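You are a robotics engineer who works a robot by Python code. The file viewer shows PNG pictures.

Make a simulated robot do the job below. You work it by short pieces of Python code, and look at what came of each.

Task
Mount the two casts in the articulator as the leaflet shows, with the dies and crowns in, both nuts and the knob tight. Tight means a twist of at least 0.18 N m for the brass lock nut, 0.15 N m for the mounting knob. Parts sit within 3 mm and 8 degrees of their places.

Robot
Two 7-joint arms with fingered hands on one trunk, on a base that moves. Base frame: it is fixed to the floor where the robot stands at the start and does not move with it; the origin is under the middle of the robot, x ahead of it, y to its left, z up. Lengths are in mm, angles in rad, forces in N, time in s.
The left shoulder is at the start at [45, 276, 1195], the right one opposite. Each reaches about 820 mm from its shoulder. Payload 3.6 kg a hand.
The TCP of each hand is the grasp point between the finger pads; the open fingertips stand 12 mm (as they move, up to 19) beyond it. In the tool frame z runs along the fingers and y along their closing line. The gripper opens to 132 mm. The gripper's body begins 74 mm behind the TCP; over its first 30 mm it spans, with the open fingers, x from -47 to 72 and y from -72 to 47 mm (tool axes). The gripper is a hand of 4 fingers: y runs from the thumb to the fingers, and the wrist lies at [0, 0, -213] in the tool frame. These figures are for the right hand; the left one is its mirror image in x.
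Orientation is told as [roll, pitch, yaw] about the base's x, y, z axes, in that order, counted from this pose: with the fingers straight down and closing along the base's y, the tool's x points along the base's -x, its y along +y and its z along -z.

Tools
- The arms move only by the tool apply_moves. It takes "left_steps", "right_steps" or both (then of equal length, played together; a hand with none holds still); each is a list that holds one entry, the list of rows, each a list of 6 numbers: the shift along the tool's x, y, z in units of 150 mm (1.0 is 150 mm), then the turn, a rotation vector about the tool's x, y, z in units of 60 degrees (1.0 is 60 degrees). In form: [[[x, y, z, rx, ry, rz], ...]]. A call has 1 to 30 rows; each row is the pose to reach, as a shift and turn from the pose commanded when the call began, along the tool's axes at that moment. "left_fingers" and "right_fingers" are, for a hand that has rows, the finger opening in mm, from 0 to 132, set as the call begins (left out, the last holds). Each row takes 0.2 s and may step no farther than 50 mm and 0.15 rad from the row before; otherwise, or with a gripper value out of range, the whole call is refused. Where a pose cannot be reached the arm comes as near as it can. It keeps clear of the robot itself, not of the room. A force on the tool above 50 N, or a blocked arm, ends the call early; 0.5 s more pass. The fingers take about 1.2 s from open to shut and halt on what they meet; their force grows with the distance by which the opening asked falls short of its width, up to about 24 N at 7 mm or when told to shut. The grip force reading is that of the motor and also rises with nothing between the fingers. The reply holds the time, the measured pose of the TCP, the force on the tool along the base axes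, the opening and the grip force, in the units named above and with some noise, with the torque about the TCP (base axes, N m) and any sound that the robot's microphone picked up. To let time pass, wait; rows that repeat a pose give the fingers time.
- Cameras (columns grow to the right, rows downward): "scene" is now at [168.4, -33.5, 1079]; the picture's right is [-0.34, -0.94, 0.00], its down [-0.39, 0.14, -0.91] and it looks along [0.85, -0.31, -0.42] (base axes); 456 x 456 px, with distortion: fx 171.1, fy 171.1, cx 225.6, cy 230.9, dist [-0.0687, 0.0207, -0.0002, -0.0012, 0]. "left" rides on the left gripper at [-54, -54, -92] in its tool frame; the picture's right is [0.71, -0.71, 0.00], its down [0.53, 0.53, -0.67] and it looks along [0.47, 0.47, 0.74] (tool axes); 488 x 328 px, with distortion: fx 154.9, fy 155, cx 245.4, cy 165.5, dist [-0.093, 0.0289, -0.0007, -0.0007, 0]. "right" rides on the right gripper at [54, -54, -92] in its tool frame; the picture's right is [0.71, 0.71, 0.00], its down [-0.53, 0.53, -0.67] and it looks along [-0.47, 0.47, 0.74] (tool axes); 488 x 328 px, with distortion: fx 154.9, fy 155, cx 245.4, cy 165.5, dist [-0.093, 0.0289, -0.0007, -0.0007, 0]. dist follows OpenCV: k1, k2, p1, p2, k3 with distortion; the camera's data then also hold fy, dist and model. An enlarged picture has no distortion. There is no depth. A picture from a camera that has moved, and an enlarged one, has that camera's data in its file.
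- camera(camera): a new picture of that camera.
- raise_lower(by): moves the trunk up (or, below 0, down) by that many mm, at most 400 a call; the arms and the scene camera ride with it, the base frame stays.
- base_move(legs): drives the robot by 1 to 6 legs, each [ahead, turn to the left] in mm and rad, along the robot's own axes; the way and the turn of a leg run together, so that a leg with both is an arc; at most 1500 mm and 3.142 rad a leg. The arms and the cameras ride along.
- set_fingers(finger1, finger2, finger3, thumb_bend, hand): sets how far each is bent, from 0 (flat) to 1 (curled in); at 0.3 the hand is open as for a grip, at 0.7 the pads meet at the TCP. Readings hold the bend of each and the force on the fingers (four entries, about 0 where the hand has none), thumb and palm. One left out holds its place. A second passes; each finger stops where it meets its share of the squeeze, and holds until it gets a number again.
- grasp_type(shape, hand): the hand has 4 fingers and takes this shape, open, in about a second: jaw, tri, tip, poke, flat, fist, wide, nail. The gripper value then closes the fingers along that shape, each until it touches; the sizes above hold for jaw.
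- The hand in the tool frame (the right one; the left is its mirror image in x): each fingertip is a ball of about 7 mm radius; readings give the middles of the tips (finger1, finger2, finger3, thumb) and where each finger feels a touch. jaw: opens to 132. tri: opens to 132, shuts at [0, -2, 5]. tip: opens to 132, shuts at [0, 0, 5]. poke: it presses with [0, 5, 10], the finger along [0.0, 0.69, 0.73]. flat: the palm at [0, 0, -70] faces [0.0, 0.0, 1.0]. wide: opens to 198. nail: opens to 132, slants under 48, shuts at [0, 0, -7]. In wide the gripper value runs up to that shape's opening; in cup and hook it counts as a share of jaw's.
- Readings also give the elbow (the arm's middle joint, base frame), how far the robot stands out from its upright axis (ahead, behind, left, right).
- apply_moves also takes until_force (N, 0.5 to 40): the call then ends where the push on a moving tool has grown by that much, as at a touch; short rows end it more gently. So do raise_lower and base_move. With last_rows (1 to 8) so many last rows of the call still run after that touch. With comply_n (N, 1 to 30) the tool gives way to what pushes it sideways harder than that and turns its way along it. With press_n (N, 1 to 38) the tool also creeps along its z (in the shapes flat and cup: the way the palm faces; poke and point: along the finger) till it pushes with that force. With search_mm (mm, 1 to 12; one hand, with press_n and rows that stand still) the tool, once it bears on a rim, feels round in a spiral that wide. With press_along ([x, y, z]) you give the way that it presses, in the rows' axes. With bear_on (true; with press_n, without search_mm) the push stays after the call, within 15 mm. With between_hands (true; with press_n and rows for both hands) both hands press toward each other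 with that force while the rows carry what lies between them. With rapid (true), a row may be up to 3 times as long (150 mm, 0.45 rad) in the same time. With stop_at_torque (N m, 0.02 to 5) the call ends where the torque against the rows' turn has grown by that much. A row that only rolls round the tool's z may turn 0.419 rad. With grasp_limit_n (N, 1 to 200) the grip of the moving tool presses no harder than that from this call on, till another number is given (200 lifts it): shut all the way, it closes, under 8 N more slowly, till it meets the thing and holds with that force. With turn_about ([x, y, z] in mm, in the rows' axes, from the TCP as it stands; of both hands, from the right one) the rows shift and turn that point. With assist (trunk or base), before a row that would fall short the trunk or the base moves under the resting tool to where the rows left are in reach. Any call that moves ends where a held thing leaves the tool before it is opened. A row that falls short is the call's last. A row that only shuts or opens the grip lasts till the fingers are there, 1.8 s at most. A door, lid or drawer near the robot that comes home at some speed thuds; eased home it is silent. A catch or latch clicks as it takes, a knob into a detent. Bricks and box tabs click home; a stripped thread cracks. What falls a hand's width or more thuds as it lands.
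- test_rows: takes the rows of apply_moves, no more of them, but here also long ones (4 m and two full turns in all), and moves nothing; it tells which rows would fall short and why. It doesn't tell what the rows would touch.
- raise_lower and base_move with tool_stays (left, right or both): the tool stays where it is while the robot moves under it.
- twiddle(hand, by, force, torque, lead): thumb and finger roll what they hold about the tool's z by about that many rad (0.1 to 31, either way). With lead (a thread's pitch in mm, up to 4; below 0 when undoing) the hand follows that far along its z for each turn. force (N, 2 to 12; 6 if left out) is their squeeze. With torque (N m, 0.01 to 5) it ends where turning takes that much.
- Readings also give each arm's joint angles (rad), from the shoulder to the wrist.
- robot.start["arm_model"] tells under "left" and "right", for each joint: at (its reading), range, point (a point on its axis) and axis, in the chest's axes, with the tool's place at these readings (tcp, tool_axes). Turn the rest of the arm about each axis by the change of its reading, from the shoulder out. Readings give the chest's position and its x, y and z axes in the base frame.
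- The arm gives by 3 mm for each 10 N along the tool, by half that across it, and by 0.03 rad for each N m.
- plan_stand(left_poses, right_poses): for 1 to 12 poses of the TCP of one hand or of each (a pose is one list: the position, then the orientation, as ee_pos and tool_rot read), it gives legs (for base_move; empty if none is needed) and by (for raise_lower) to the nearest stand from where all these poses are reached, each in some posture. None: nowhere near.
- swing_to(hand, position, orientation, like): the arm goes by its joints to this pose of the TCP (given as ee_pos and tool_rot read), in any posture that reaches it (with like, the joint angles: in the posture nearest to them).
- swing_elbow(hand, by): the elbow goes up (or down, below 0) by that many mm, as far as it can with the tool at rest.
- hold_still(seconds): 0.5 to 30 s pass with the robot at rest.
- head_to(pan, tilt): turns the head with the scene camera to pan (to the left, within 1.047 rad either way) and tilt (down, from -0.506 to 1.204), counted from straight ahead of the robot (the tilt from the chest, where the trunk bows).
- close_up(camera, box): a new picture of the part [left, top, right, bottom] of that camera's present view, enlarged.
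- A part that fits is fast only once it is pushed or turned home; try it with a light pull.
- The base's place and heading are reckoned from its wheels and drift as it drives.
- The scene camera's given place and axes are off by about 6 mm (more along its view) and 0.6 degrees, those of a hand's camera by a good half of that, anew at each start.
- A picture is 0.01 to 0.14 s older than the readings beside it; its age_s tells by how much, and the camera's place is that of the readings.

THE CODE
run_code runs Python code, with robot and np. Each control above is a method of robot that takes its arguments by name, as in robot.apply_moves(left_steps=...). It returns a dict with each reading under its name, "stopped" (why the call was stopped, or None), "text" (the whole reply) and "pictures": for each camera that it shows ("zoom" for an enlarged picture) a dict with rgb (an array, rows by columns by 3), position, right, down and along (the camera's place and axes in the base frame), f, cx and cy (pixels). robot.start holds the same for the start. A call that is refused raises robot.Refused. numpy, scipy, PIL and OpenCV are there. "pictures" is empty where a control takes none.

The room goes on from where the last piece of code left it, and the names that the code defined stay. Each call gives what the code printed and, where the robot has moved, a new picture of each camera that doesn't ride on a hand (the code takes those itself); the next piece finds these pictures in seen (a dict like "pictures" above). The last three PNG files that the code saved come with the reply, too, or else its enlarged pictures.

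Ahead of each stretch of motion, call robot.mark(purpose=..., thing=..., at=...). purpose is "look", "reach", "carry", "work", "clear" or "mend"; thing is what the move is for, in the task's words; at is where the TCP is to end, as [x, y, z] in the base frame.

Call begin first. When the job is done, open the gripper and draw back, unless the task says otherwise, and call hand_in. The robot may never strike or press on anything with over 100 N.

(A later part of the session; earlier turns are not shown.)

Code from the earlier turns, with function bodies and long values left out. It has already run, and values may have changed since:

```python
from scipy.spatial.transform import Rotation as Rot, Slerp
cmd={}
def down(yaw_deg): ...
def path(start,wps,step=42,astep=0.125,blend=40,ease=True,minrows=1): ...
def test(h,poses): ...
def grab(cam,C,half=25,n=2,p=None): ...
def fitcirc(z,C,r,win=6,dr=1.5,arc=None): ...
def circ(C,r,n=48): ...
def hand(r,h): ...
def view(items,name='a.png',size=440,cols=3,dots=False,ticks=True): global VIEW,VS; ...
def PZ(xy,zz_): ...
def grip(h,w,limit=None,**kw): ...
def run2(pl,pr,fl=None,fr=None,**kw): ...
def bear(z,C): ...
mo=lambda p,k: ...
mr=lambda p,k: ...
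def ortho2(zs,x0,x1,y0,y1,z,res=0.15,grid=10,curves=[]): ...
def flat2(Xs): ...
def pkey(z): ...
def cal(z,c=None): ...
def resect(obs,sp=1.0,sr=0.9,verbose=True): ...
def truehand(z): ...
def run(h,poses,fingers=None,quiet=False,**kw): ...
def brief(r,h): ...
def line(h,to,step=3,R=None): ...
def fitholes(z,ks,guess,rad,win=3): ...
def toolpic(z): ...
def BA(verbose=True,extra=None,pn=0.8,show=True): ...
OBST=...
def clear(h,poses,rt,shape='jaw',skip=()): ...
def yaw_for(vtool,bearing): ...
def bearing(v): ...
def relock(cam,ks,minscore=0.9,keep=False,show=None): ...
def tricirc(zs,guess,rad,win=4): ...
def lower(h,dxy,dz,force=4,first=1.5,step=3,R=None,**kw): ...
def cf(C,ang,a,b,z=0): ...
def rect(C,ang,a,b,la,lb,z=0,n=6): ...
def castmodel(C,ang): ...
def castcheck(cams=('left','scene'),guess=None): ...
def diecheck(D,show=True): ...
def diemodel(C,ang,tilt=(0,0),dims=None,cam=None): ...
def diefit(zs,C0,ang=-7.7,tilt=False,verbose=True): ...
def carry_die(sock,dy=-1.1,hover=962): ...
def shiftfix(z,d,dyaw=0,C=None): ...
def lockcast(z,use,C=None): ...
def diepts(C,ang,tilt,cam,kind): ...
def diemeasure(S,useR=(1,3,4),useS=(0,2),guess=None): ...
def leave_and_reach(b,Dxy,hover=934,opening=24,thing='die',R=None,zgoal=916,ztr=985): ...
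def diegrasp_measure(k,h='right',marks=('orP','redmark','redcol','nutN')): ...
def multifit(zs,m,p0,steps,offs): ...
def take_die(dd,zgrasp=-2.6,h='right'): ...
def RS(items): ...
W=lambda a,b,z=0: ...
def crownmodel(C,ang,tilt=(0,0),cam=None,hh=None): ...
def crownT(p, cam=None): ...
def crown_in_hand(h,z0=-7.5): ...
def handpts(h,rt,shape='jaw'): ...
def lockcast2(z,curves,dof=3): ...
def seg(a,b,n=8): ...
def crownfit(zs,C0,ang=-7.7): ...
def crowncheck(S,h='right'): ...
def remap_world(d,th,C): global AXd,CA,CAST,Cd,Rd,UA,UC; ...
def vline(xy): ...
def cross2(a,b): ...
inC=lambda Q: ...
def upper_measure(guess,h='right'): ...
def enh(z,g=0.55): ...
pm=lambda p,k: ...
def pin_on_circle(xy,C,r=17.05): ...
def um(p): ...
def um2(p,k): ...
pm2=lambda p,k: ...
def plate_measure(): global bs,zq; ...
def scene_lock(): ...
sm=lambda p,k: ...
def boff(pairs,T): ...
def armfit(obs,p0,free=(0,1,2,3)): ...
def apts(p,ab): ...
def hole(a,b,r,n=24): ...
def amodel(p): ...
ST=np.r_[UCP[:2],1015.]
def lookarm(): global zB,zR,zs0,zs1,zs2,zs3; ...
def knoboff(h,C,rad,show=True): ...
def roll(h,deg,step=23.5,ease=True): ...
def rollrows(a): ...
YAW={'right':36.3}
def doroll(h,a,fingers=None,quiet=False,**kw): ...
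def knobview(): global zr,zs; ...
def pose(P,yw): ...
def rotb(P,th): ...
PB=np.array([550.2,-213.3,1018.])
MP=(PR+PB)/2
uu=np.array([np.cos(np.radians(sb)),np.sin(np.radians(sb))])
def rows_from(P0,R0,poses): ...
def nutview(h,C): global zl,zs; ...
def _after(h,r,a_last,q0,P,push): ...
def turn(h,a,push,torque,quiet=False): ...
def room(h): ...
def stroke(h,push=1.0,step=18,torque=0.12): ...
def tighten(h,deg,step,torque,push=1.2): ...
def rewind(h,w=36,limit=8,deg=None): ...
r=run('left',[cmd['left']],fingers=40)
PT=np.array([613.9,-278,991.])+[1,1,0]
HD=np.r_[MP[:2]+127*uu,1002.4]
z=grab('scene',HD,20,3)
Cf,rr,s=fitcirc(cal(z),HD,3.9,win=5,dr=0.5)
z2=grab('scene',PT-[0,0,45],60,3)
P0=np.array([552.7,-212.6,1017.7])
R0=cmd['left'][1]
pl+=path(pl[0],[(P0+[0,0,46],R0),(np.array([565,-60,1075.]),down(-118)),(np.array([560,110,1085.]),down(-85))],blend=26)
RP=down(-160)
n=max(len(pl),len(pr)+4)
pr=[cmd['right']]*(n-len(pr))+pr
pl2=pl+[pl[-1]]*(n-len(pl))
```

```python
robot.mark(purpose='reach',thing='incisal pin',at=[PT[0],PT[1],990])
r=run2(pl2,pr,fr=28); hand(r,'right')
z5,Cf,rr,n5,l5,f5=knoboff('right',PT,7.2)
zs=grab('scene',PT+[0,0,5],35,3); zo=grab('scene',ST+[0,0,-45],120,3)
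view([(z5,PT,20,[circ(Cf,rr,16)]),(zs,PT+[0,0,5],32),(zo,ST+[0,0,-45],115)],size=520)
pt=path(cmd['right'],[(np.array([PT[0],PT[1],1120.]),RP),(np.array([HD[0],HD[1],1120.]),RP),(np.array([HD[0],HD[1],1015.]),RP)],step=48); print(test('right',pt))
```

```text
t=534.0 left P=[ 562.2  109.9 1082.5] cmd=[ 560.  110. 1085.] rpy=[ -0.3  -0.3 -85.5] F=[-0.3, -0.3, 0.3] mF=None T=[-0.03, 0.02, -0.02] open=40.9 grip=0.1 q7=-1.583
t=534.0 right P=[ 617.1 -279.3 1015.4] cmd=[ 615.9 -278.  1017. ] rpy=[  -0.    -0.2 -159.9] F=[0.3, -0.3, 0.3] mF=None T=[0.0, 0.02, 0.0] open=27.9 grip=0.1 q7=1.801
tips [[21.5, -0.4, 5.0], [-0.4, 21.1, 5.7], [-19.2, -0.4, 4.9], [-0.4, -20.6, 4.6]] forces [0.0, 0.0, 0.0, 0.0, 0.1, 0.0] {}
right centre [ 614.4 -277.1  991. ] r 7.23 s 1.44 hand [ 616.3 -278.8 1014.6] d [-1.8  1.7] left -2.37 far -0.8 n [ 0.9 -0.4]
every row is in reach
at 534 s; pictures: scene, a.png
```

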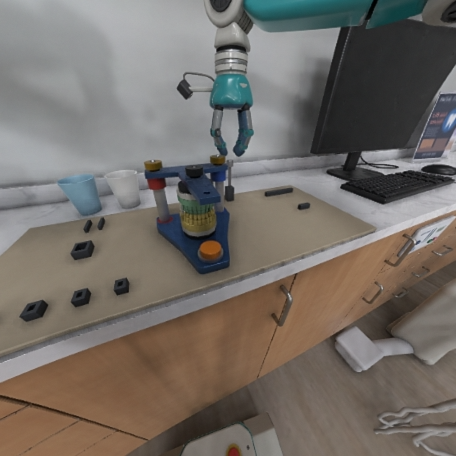

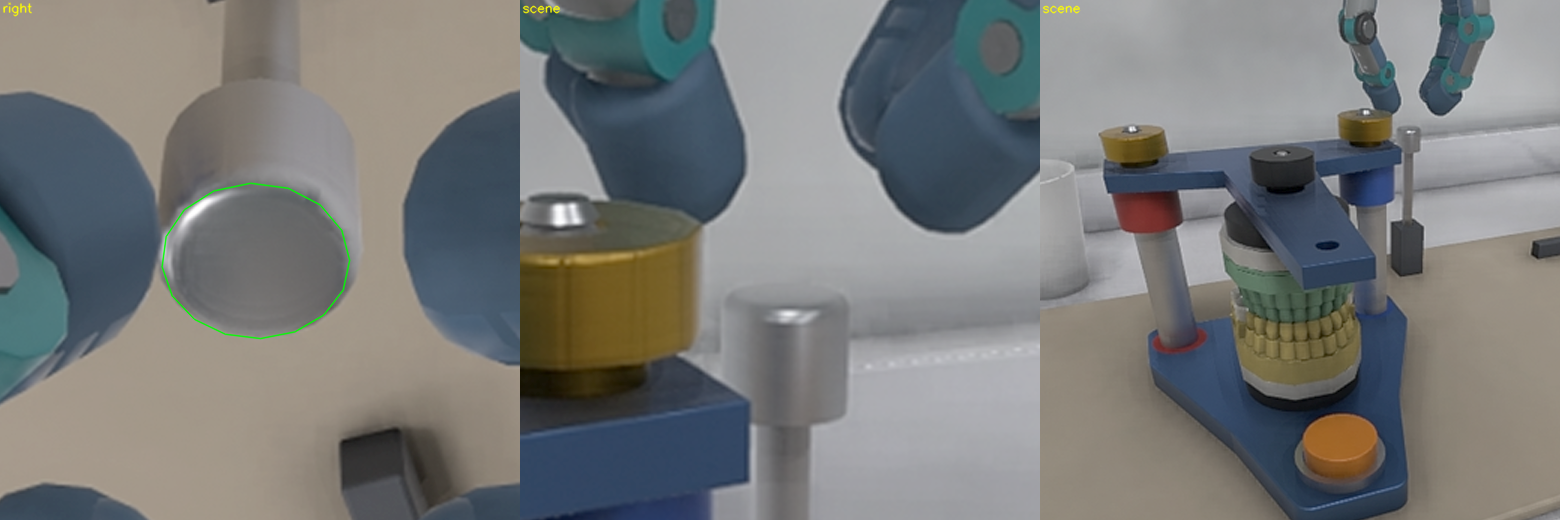

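```python
P=cmd['right'][0]+[-1.5,1.7,0]
r=run('right',[(P-[0,0,z],RP) for z in (4,13,20.5,23.1)]); hand(r,'right')
z5,Cf,rr,n5,l5,f5=knoboff('right',PT,7.2)
r=grip('right',0,8)
zs=grab('scene',PT+[0,0,-5],35,3); z=grab('right',PT+[0,0,-8],28,3)
view([(z,PT+[0,0,-8],26),(zs,PT+[0,0,-5],32)],size=520)
```

```text
t=535.0 right P=[ 614.6 -276.   993.9] cmd=[ 614.4 -276.3  993.9] rpy=[   0.    -0.3 -159.9] F=[0.1, 0.6, -0.1] mF=None T=[-0.02, 0.01, 0.05] open=27.9 grip=0.1 q7=1.81
tips [[21.5, -0.4, 5.0], [-0.4, 21.1, 5.7], [-19.2, -0.4, 4.9], [-0.4, -20.6, 4.6]] forces [0.1, 0.0, 0.1, 0.0, 0.1, 0.0] {}
right centre [ 613.1 -276.1  991. ] r 7.11 s 1.38 hand [ 614.3 -275.5  991.8] d [-1.1 -0.6] left -0.78 far 1.03 n [ 0.9 -0.4]
t=536.3 right P=[ 614.6 -276.3  993.9] cmd=[ 614.4 -276.3  993.9] rpy=[   0.    -0.3 -159.9] F=[-0.1, 0.5, 0.5] mF=[-0.37, 0.14, 0.37] T=[0.02, -0.02, -0.01] open=10.0 grip=7.9 q7=1.81
tips [[12.6, 0.0, 4.8], [-0.2, 12.3, 5.1], [-11.5, -0.1, 4.7], [0.9, -11.0, 5.5]] forces [5.9, 7.3, 6.3, 0.0, 7.1, 0.0] {'right_touch': [[7.8, 0.7, 4.6], [-0.6, 9.6, 4.8], [-7.8, -0.1, 5.1], [0.4, -6.0, 5.0]]}
at 536 s; pictures: scene, a.png
```

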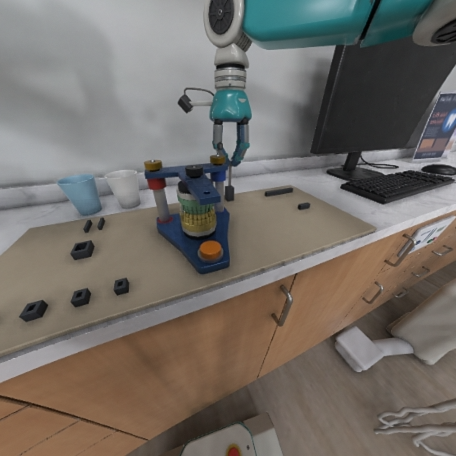

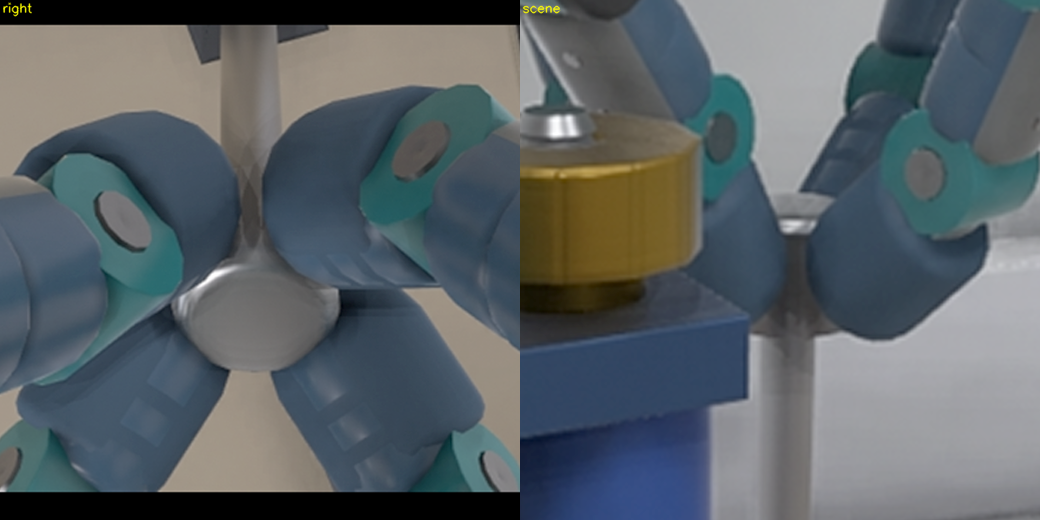

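```python
OBST.pop('pin',None)
robot.mark(purpose='carry',thing='incisal pin into the front hole of the upper arm',at=[HD[0],HD[1],1020])
P=cmd['right'][0].copy(); HD=np.array([435.3,-136.8,1002.4]); tgt=np.array([HD[0]+1,HD[1]-0.8,1110.]); RQ=down(-172)
pp=[(P+[0,0,z],RP) for z in (3,10,20,32,46,62)]
pp+=path(pp[-1],[(np.array([P[0],P[1],1100.]),RP),(np.array([520,-265,1128.]),down(-165)),(np.array([tgt[0],tgt[1],1126.]),RQ),(tgt,RQ)],blend=24)
wd={}
for P_,R_ in pp[6:]:
    for k,(x,y,rr,zt_) in OBST.items():
        dr=np.hypot(P_[0]-x,P_[1]-y)-rr-3; dz=P_[2]-101-zt_; wd[k]=min(wd.get(k,1e9),np.hypot(max(dr,0),dz) if dz>0 else dr)
print(len(pp),{k:round(v) for k,v in wd.items() if v<30},test('right',pp))
r=run('right',pp); hand(r,'right')
zs=grab('scene',HD+[0,0,50],75,3); zs2=grab('scene',HD+[0,0,6],22,3); zr=grab('right',HD+[0,0,6],25,3)
view([(zs,HD+[0,0,50],70),(zs2,HD+[0,0,6],20),(zr,HD+[0,0,6],22)],size=520)
```

```text
15 {'arm5': 10, 'arm6': 6} every row is in reach
t=539.9 right P=[ 437.3 -137.7 1108.1] cmd=[ 436.3 -137.6 1110. ] rpy=[   0.2   -0.3 -172.1] F=[0.7, -0.3, -0.3] mF=None T=[-0.04, -0.02, -0.02] open=9.7 grip=8.2 q7=2.773
tips [[12.6, 0.0, 4.8], [-0.2, 12.3, 5.1], [-11.5, -0.1, 4.7], [0.1, -10.4, 5.4]] forces [6.8, 8.0, 7.1, 0.1, 8.0, 0.1] {'right_touch': [[8.7, 0.5, 5.0], [0.2, 9.1, 5.2], [-8.2, 0.4, 5.4], [0.4, -5.6, 6.1]]}
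at 540 s; pictures: scene, a.png
```

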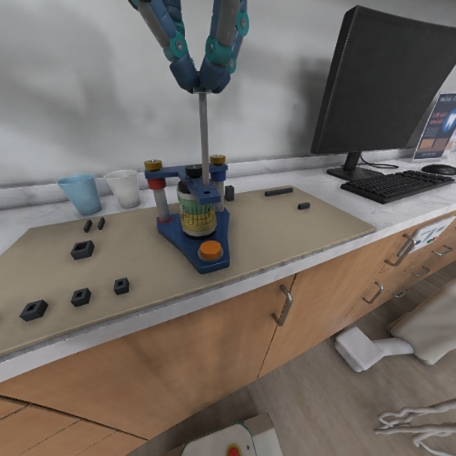

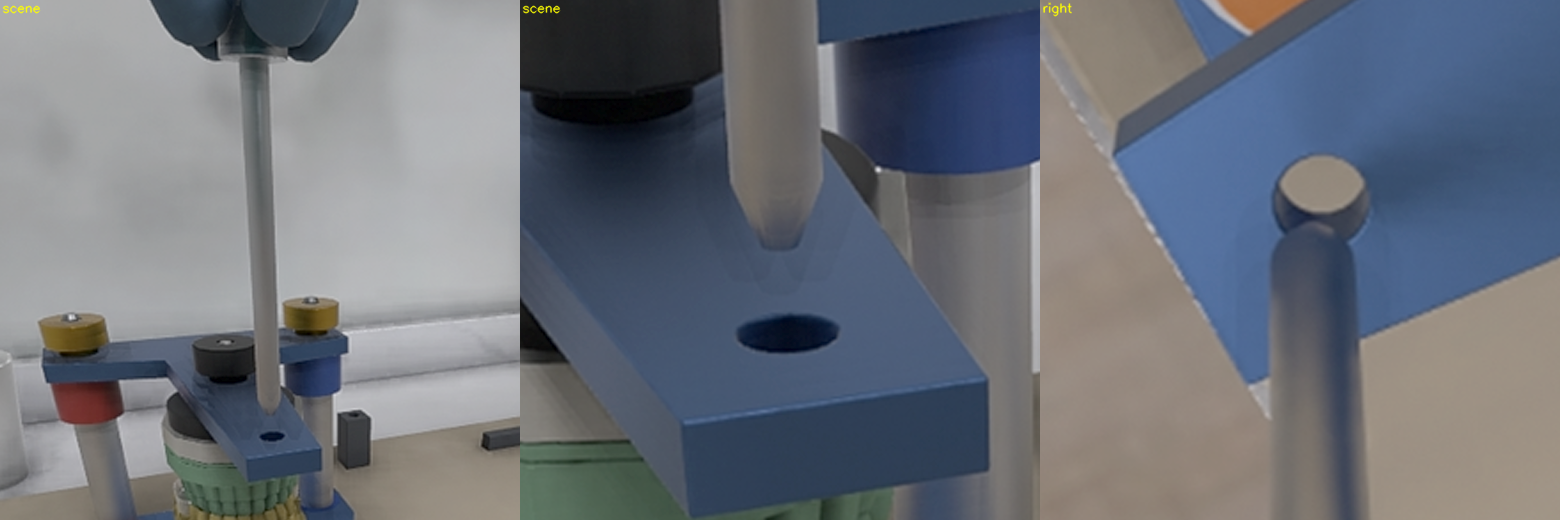

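```python
d=boff([((781,245),(788,333)),((1313,240),(1321,197))],HD); print('tip',d)
print('lean: top vs tip',boff([((255,60),(269,410))],HD), boff([((1321,510),(1313,260))],HD))
```

```text
scene bearing -23.7 left by 0.1
right bearing -126.9 left by -0.7
tip [-0.6  0.4]
scene bearing -23.5 left by -2.12
right bearing -127.3 left by 0.62
lean: top vs tip [-0.8 -1.9] [ 0.5 -0.4]
at 540 s; pictures: none, as the robot has not moved
```

```python
P=cmd['right'][0].copy(); RV=Rot.from_rotvec([-0.018,0.002,0]).as_matrix()@RQ; dd=np.array([0.8,1.4,0])
zz=[1.5,3.5,6.5,10,14]+list(np.arange(18.5,84,4.5))+[85,87,88.5,90,91.5,93]
pp=[(P+dd-[0,0,z],RV) for z in zz]; print(len(pp),test('right',pp))
r=run('right',pp,until_force=4); hand(r,'right'); print('down',P[2]-cmd['right'][0][2])
zs=grab('scene',HD+[0,0,-35],75,3); zs2=grab('scene',HD+[0,0,6],28,3); zs3=grab('scene',[HD[0],HD[1],922],25,3)
view([(zs,HD+[0,0,-35],70),(zs2,HD+[0,0,6],25),(zs3,[HD[0],HD[1],922],22)],size=520)
```

```text
26 every row is in reach
t=545.3 right P=[ 438.1 -136.5 1021. ] cmd=[ 437.1 -136.2 1020.5] rpy=[   1.2   -0.6 -172.1] F=[0.4, -0.2, 2.6] mF=None T=[-0.06, -0.01, -0.01] open=8.1 grip=8.0 q7=2.819
   stopped in row 25 (right hand): the force on the tool changed by as much as was asked; the commanded pose now lies on the row's line, as far along as the tool got
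tips [[8.8, -0.2, 4.4], [0.2, 10.4, 5.0], [-8.1, -0.7, 4.1], [0.3, -7.0, 3.7]] forces [6.1, 6.5, 5.8, 0.1, 5.8, 0.0] {'right_touch': [[7.9, 1.4, 8.6], [0.2, 8.9, 7.1], [-8.2, 1.3, 8.1], [0.2, -5.0, 3.8]]}
down 89.4635368847978
at 545 s; pictures: scene, a.png
```

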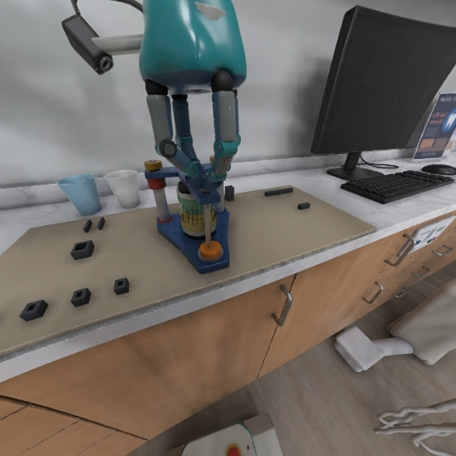

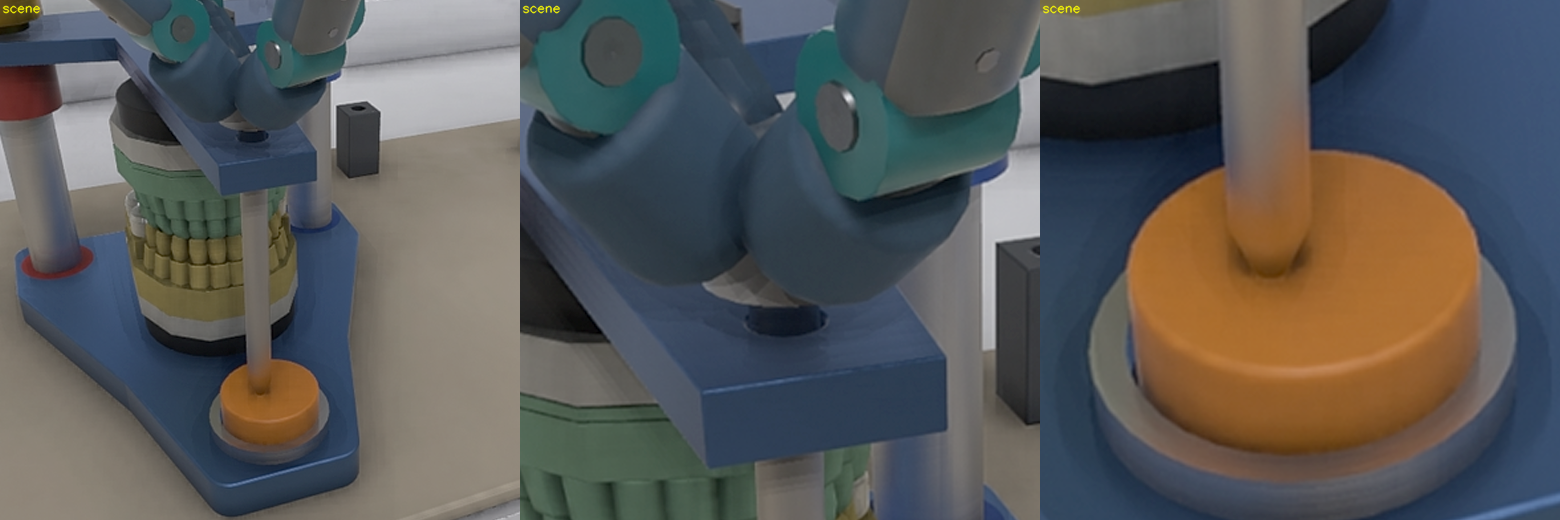

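```python
OC=np.array([437.6,-138.2,920.1])
zs3=grab('scene',OC,25,4); zr3=grab('right',OC,25,4); zs2=grab('scene',HD,20,4)
fits={}
for z in (zs3,zr3):
    Cf,rr,s=fitcirc(cal(z),OC,15,win=5,dr=0.3); print(z['cam'],Cf,rr,s); fits[z['cam']]=Cf
view([(zs3,OC,20,[circ(fits['scene'],15,24),circ(fits['scene'],0.3,8)]),(zr3,OC,20,[circ(fits['right'],15,24),circ(fits['right'],0.3,8)]),(zs2,HD,16)],size=520)
```

```text
scene [ 437.6 -138.1  920.1] 15.069533640273374 1.4889583587646484
right [ 437.6 -135.9  920.1] 14.950965530261916 1.4962046146392822
at 545 s; pictures: a.png
```

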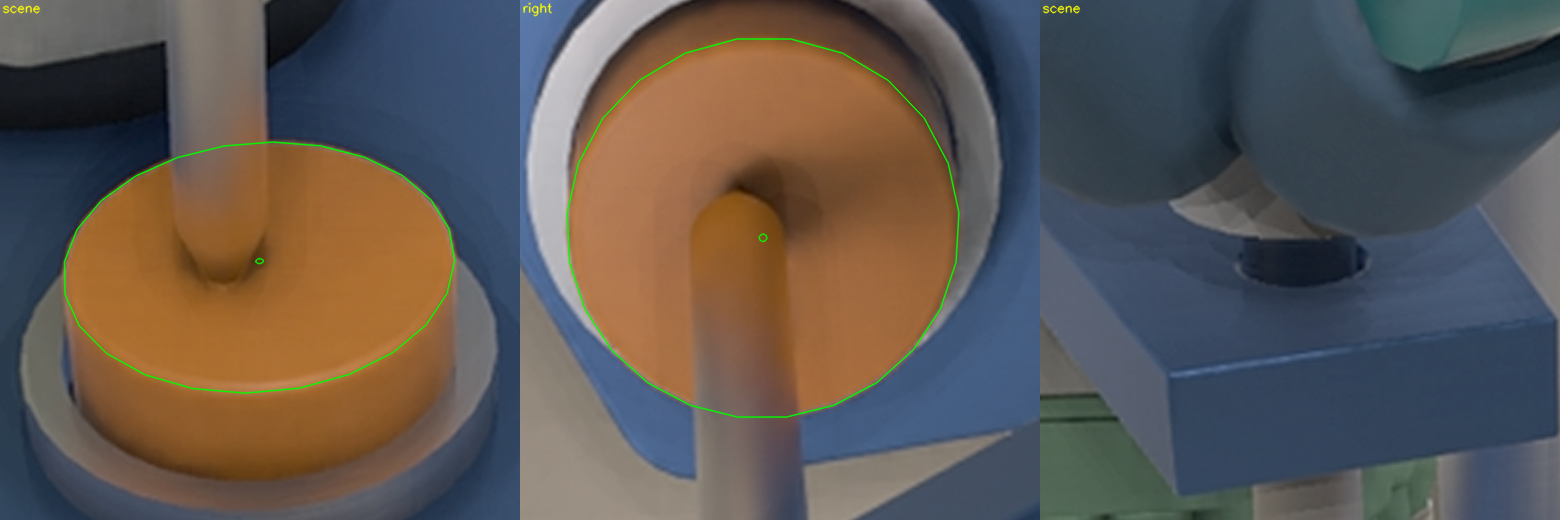

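```python
print('tip - table',boff([((222,272),(259,261)),((737,205),(763,238))],OC))
print('by planes',PZ((222,272),920.1)-fits['scene'],PZ((737,207),920.1)-fits['right'])
print('hole - table (scene only)',boff([((1303,264),(259,261))],OC))
print('table - ring',boff([((259,261),(259.5,360)),((763,238),(764,170))],OC))
print('shaft low/high in right view',boff([((753,500),(737,215))],OC))
for z in (zs3,zr3): print(z['cam'],fitcirc(cal(z),np.r_[fits[z['cam']][:2],912.1],18.5,win=3,dr=0.4))
```

```text
scene bearing -23.6 left by 2.88
right bearing -126.0 left by -2.02
tip - table [-0.2  3.2]
by planes [0.2 3.  0. ] [-0.1  3.1  0. ]
scene bearing -23.6 left by 0.11
hole - table (scene only) [0.  0.1]
scene bearing -23.5 left by -0.46
right bearing -125.9 left by -0.21
table - ring [-0.5 -0.3]
right bearing -127.3 left by 0.97
shaft low/high in right view [ 0.8 -0.6]
scene (array([ 437.4, -137.6,  912.1]), np.float64(18.572678963394846), np.float64(1.2346091270446777))
right (array([ 438.1, -135.6,  912.1]), np.float64(18.618415559114915), np.float64(2.1662673950195312))
at 545 s; pictures: none, as the robot has not moved
```

```python
robot.mark(purpose='mend',thing='incisal pin: stand it upright on the centre of the orange table',at=[437.2,-135.2,1021])
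P,R=cmd['right']; P=P.copy(); RV2=Rot.from_rotvec([-0.034,0,0]).as_matrix()@R
r=run('right',[(P+[0,0,2],R),(P+[0,0.3,3.2],Rot.from_rotvec([-0.012,0,0]).as_matrix()@R),(P+[0,1.0,3.2],RV2)]); hand(r,'right')
def pinview():
    global fits
    zs3=grab('scene',OC,25,4); zr3=grab('right',OC,25,4); zs2=grab('scene',HD+[0,0,8],26,4); fits={}
    for z in (zs3,zr3):
        Cf,rr,s=fitcirc(cal(z),OC,15,win=5,dr=0.3); fits[z['cam']]=Cf
    view([(zs3,fits['scene'],20,[circ(fits['scene'],0.3,8)]),(zr3,fits['right'],20,[circ(fits['right'],0.3,8)]),(zs2,HD+[0,0,8],22)],size=520)
pinview()
```

```text
t=546.3 right P=[ 438.2 -135.9 1024.9] cmd=[ 437.1 -135.2 1023.7] rpy=[   3.    -0.5 -172.1] F=[0.8, -0.1, -0.8] mF=None T=[0.0, 0.03, -0.03] open=8.0 grip=7.1 q7=2.833
tips [[8.8, -0.2, 4.4], [0.2, 10.4, 5.0], [-8.1, -0.7, 4.1], [0.3, -7.0, 3.7]] forces [4.7, 5.6, 4.8, 0.1, 4.3, 0.0] {'right_touch': [[7.7, 0.4, 7.4], [0.2, 8.4, 5.6], [-7.2, 1.0, 8.2], [-0.6, -5.5, 4.3]]}
at 546 s; pictures: scene, a.png
```

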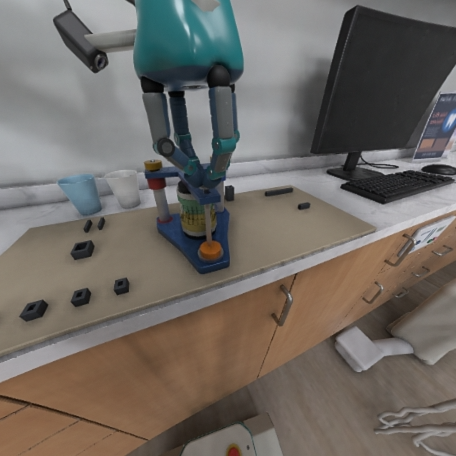

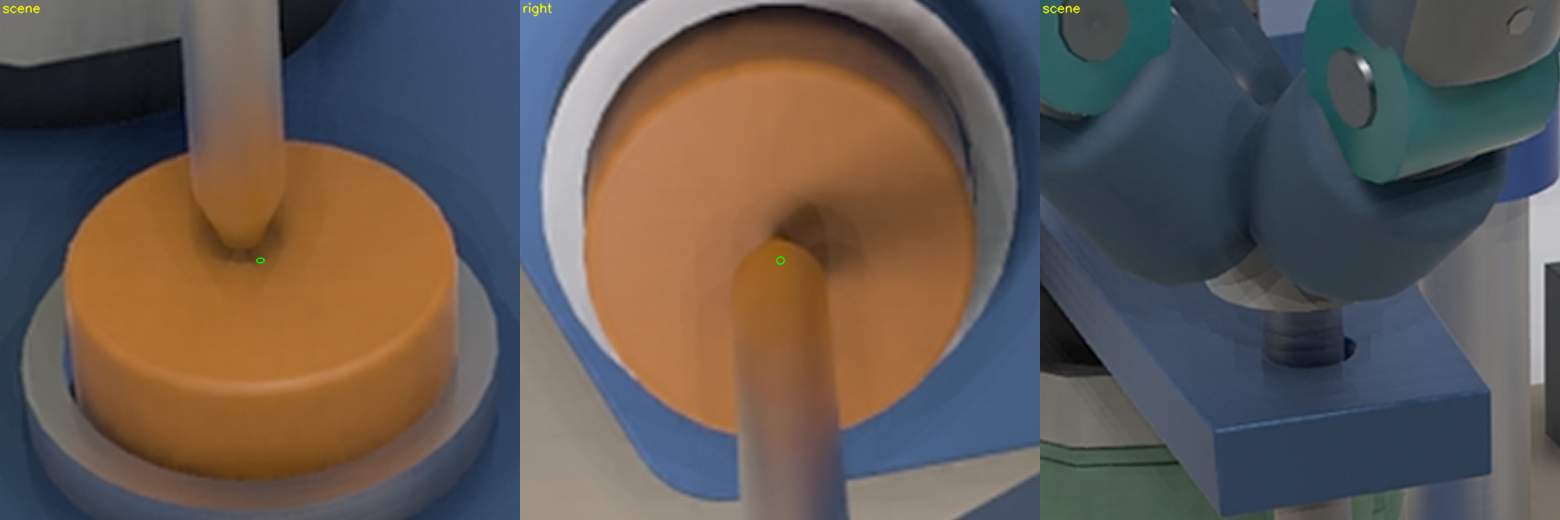

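```python
P,R=cmd['right']; P=P.copy(); RV3=Rot.from_rotvec([-0.006,0.007,0]).as_matrix()@R
r=run('right',[(P+[0,-0.2,-z],RV3) for z in (0.3,0.8,1.8,2.8,3.6,4.4)],until_force=2.5); hand(r,'right')
pinview()
```

```text
t=548.0 right P=[ 438.8 -134.8 1021.8] cmd=[ 437.1 -135.4 1021. ] rpy=[   3.5   -0.8 -172.1] F=[1.3, -0.8, 2.3] mF=None T=[0.01, 0.04, 0.01] open=8.6 grip=8.1 q7=2.833
   stopped in row 6 (right hand): the force on the tool changed by as much as was asked; the commanded pose now lies on the row's line, as far along as the tool got
tips [[10.7, 1.0, 3.7], [0.4, 10.8, 4.3], [-8.1, -0.7, 4.1], [0.3, -7.0, 3.7]] forces [6.1, 7.5, 6.5, 0.1, 4.7, 0.0] {'right_touch': [[8.0, 1.2, 8.5], [0.1, 8.8, 7.0], [-7.4, 0.3, 8.6], [0.7, -6.2, 4.3]]}
at 548 s; pictures: scene, a.png
```

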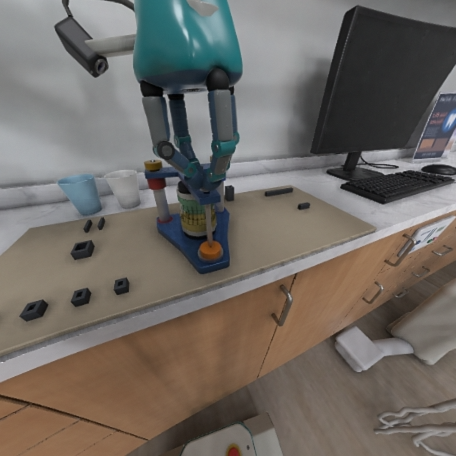

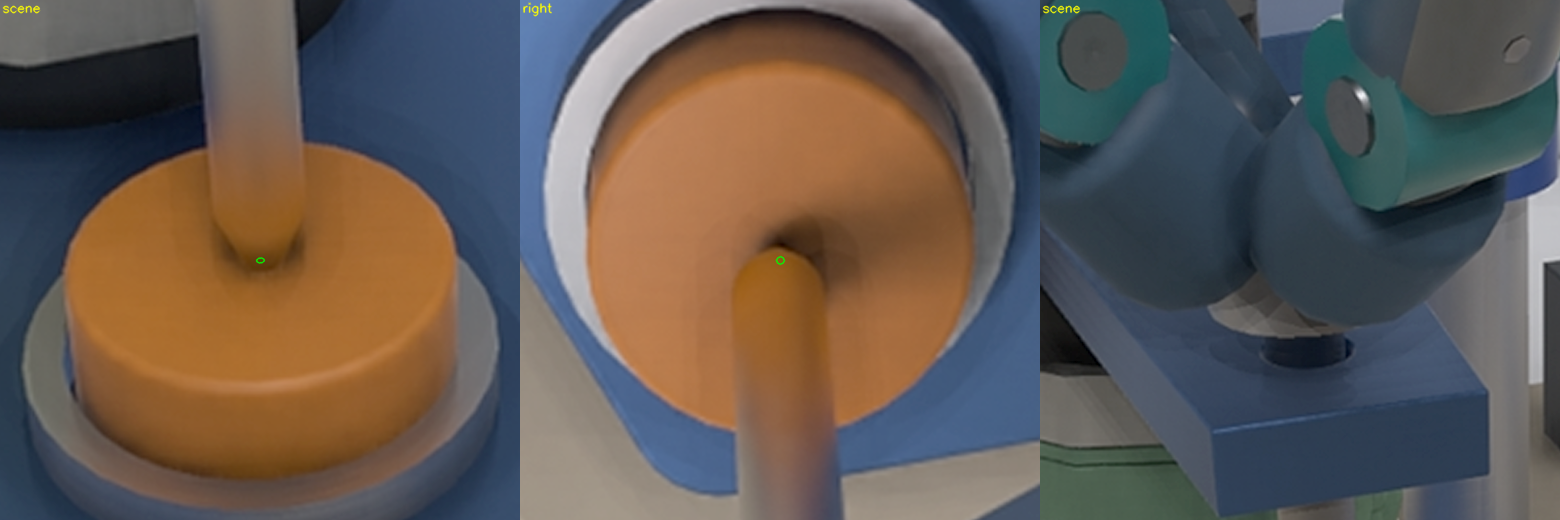

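```python
robot.mark(purpose='clear',thing='incisal pin',at=[470,-360,1090])
r=run('right',[cmd['right']],fingers=34); hand(r,'right')
P0,R0=cmd['right']; OBST['pinhead']=(436.5,-136.5,8,1024)
pp=[(P0+[0.3,0.3,7],R0)]; pp+=path(pp[0],[(P0+[0.5,1,50],down(-170)),(np.array([450,-250,1085.]),down(-150)),(np.array([470,-360,1090.]),down(-125))],blend=26)
print(len(pp),clear('right',pp,24),test('right',pp))
r=run('right',pp); hand(r,'right')
C0=np.array([500,-150,960.])
zo=grab('scene',C0,110,4); z1=grab('scene',C0+[0,0,-5],50,4); z2=grab('scene',HD+[0,0,8],26,4); z3=grab('scene',OC,25,4)
view([(zo,C0,105),(z1,C0+[0,0,-5],48),(z2,HD+[0,0,8],24),(z3,OC,22)],size=700,cols=2)
```

```text
t=549.5 right P=[ 437.9 -134.6 1021.1] cmd=[ 437.1 -135.4 1021. ] rpy=[   3.5   -0.9 -172.1] F=[-0.2, 0.1, -0.3] mF=[0.12, 0.05, 0.8] T=[-0.03, -0.02, -0.02] open=33.4 grip=0.0 q7=2.833
tips [[22.9, -0.6, 5.1], [0.0, 22.6, 5.2], [-23.1, 0.1, 5.3], [-0.3, -22.8, 5.4]] forces [0.0, 0.0, 0.1, 0.0, 0.0, 0.0] {}
10 {'pinhead': 7.5, 'arm5': 7.8, 'arm6': 10.6, 'arm4': 14.4, 'stud': 15.4, 'uplate': 23.6} every row is in reach
t=551.8 right P=[ 469.9 -361.5 1091.6] cmd=[ 470. -360. 1090.] rpy=[  -0.2   -0.2 -125.4] F=[-0.2, 0.2, -0.1] mF=None T=[-0.02, 0.0, 0.01] open=34.2 grip=0.1 q7=1.372
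tips [[22.9, -0.6, 5.1], [0.4, 22.4, 5.9], [-23.1, 0.1, 5.3], [0.0, -24.0, 5.6]] forces [0.0, 0.0, 0.0, 0.1, 0.0, 0.1] {}
at 552 s; pictures: scene, a.png
```

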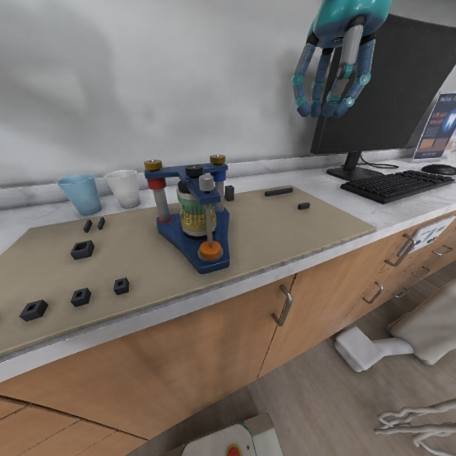

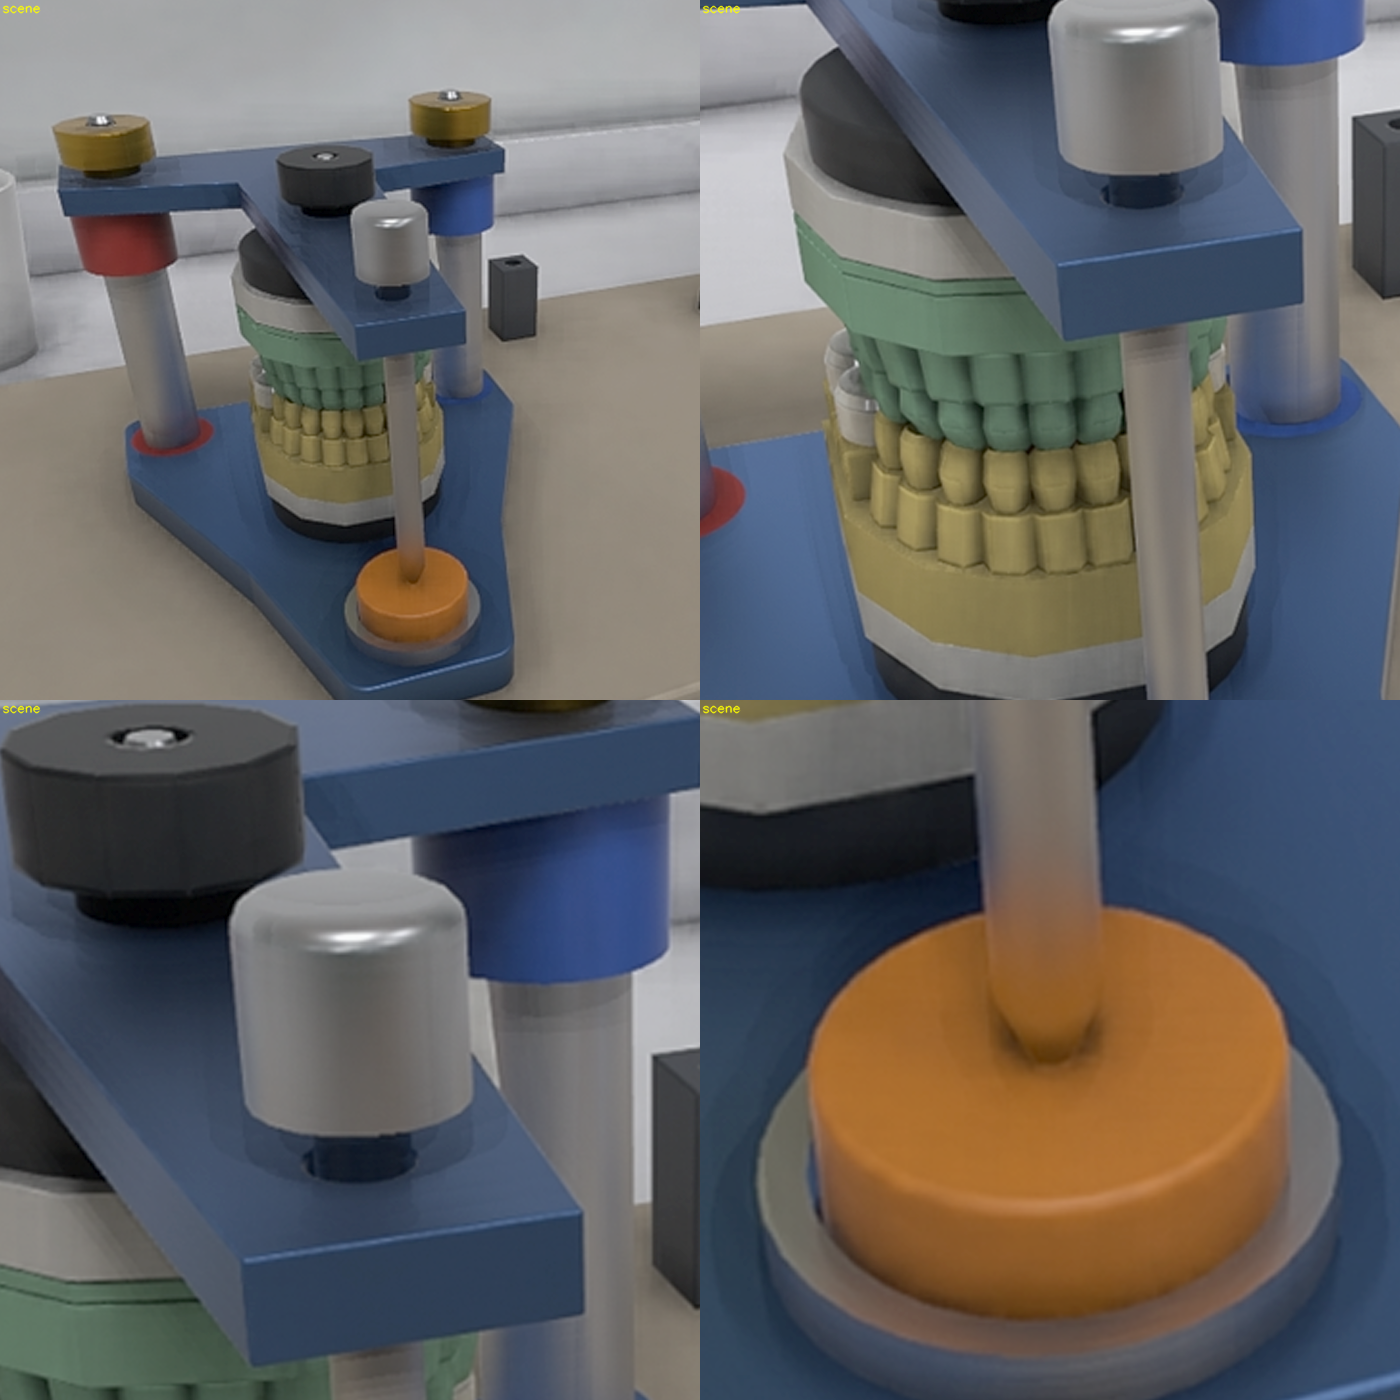

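Request:
hand_in()

```text
Handed in.
```

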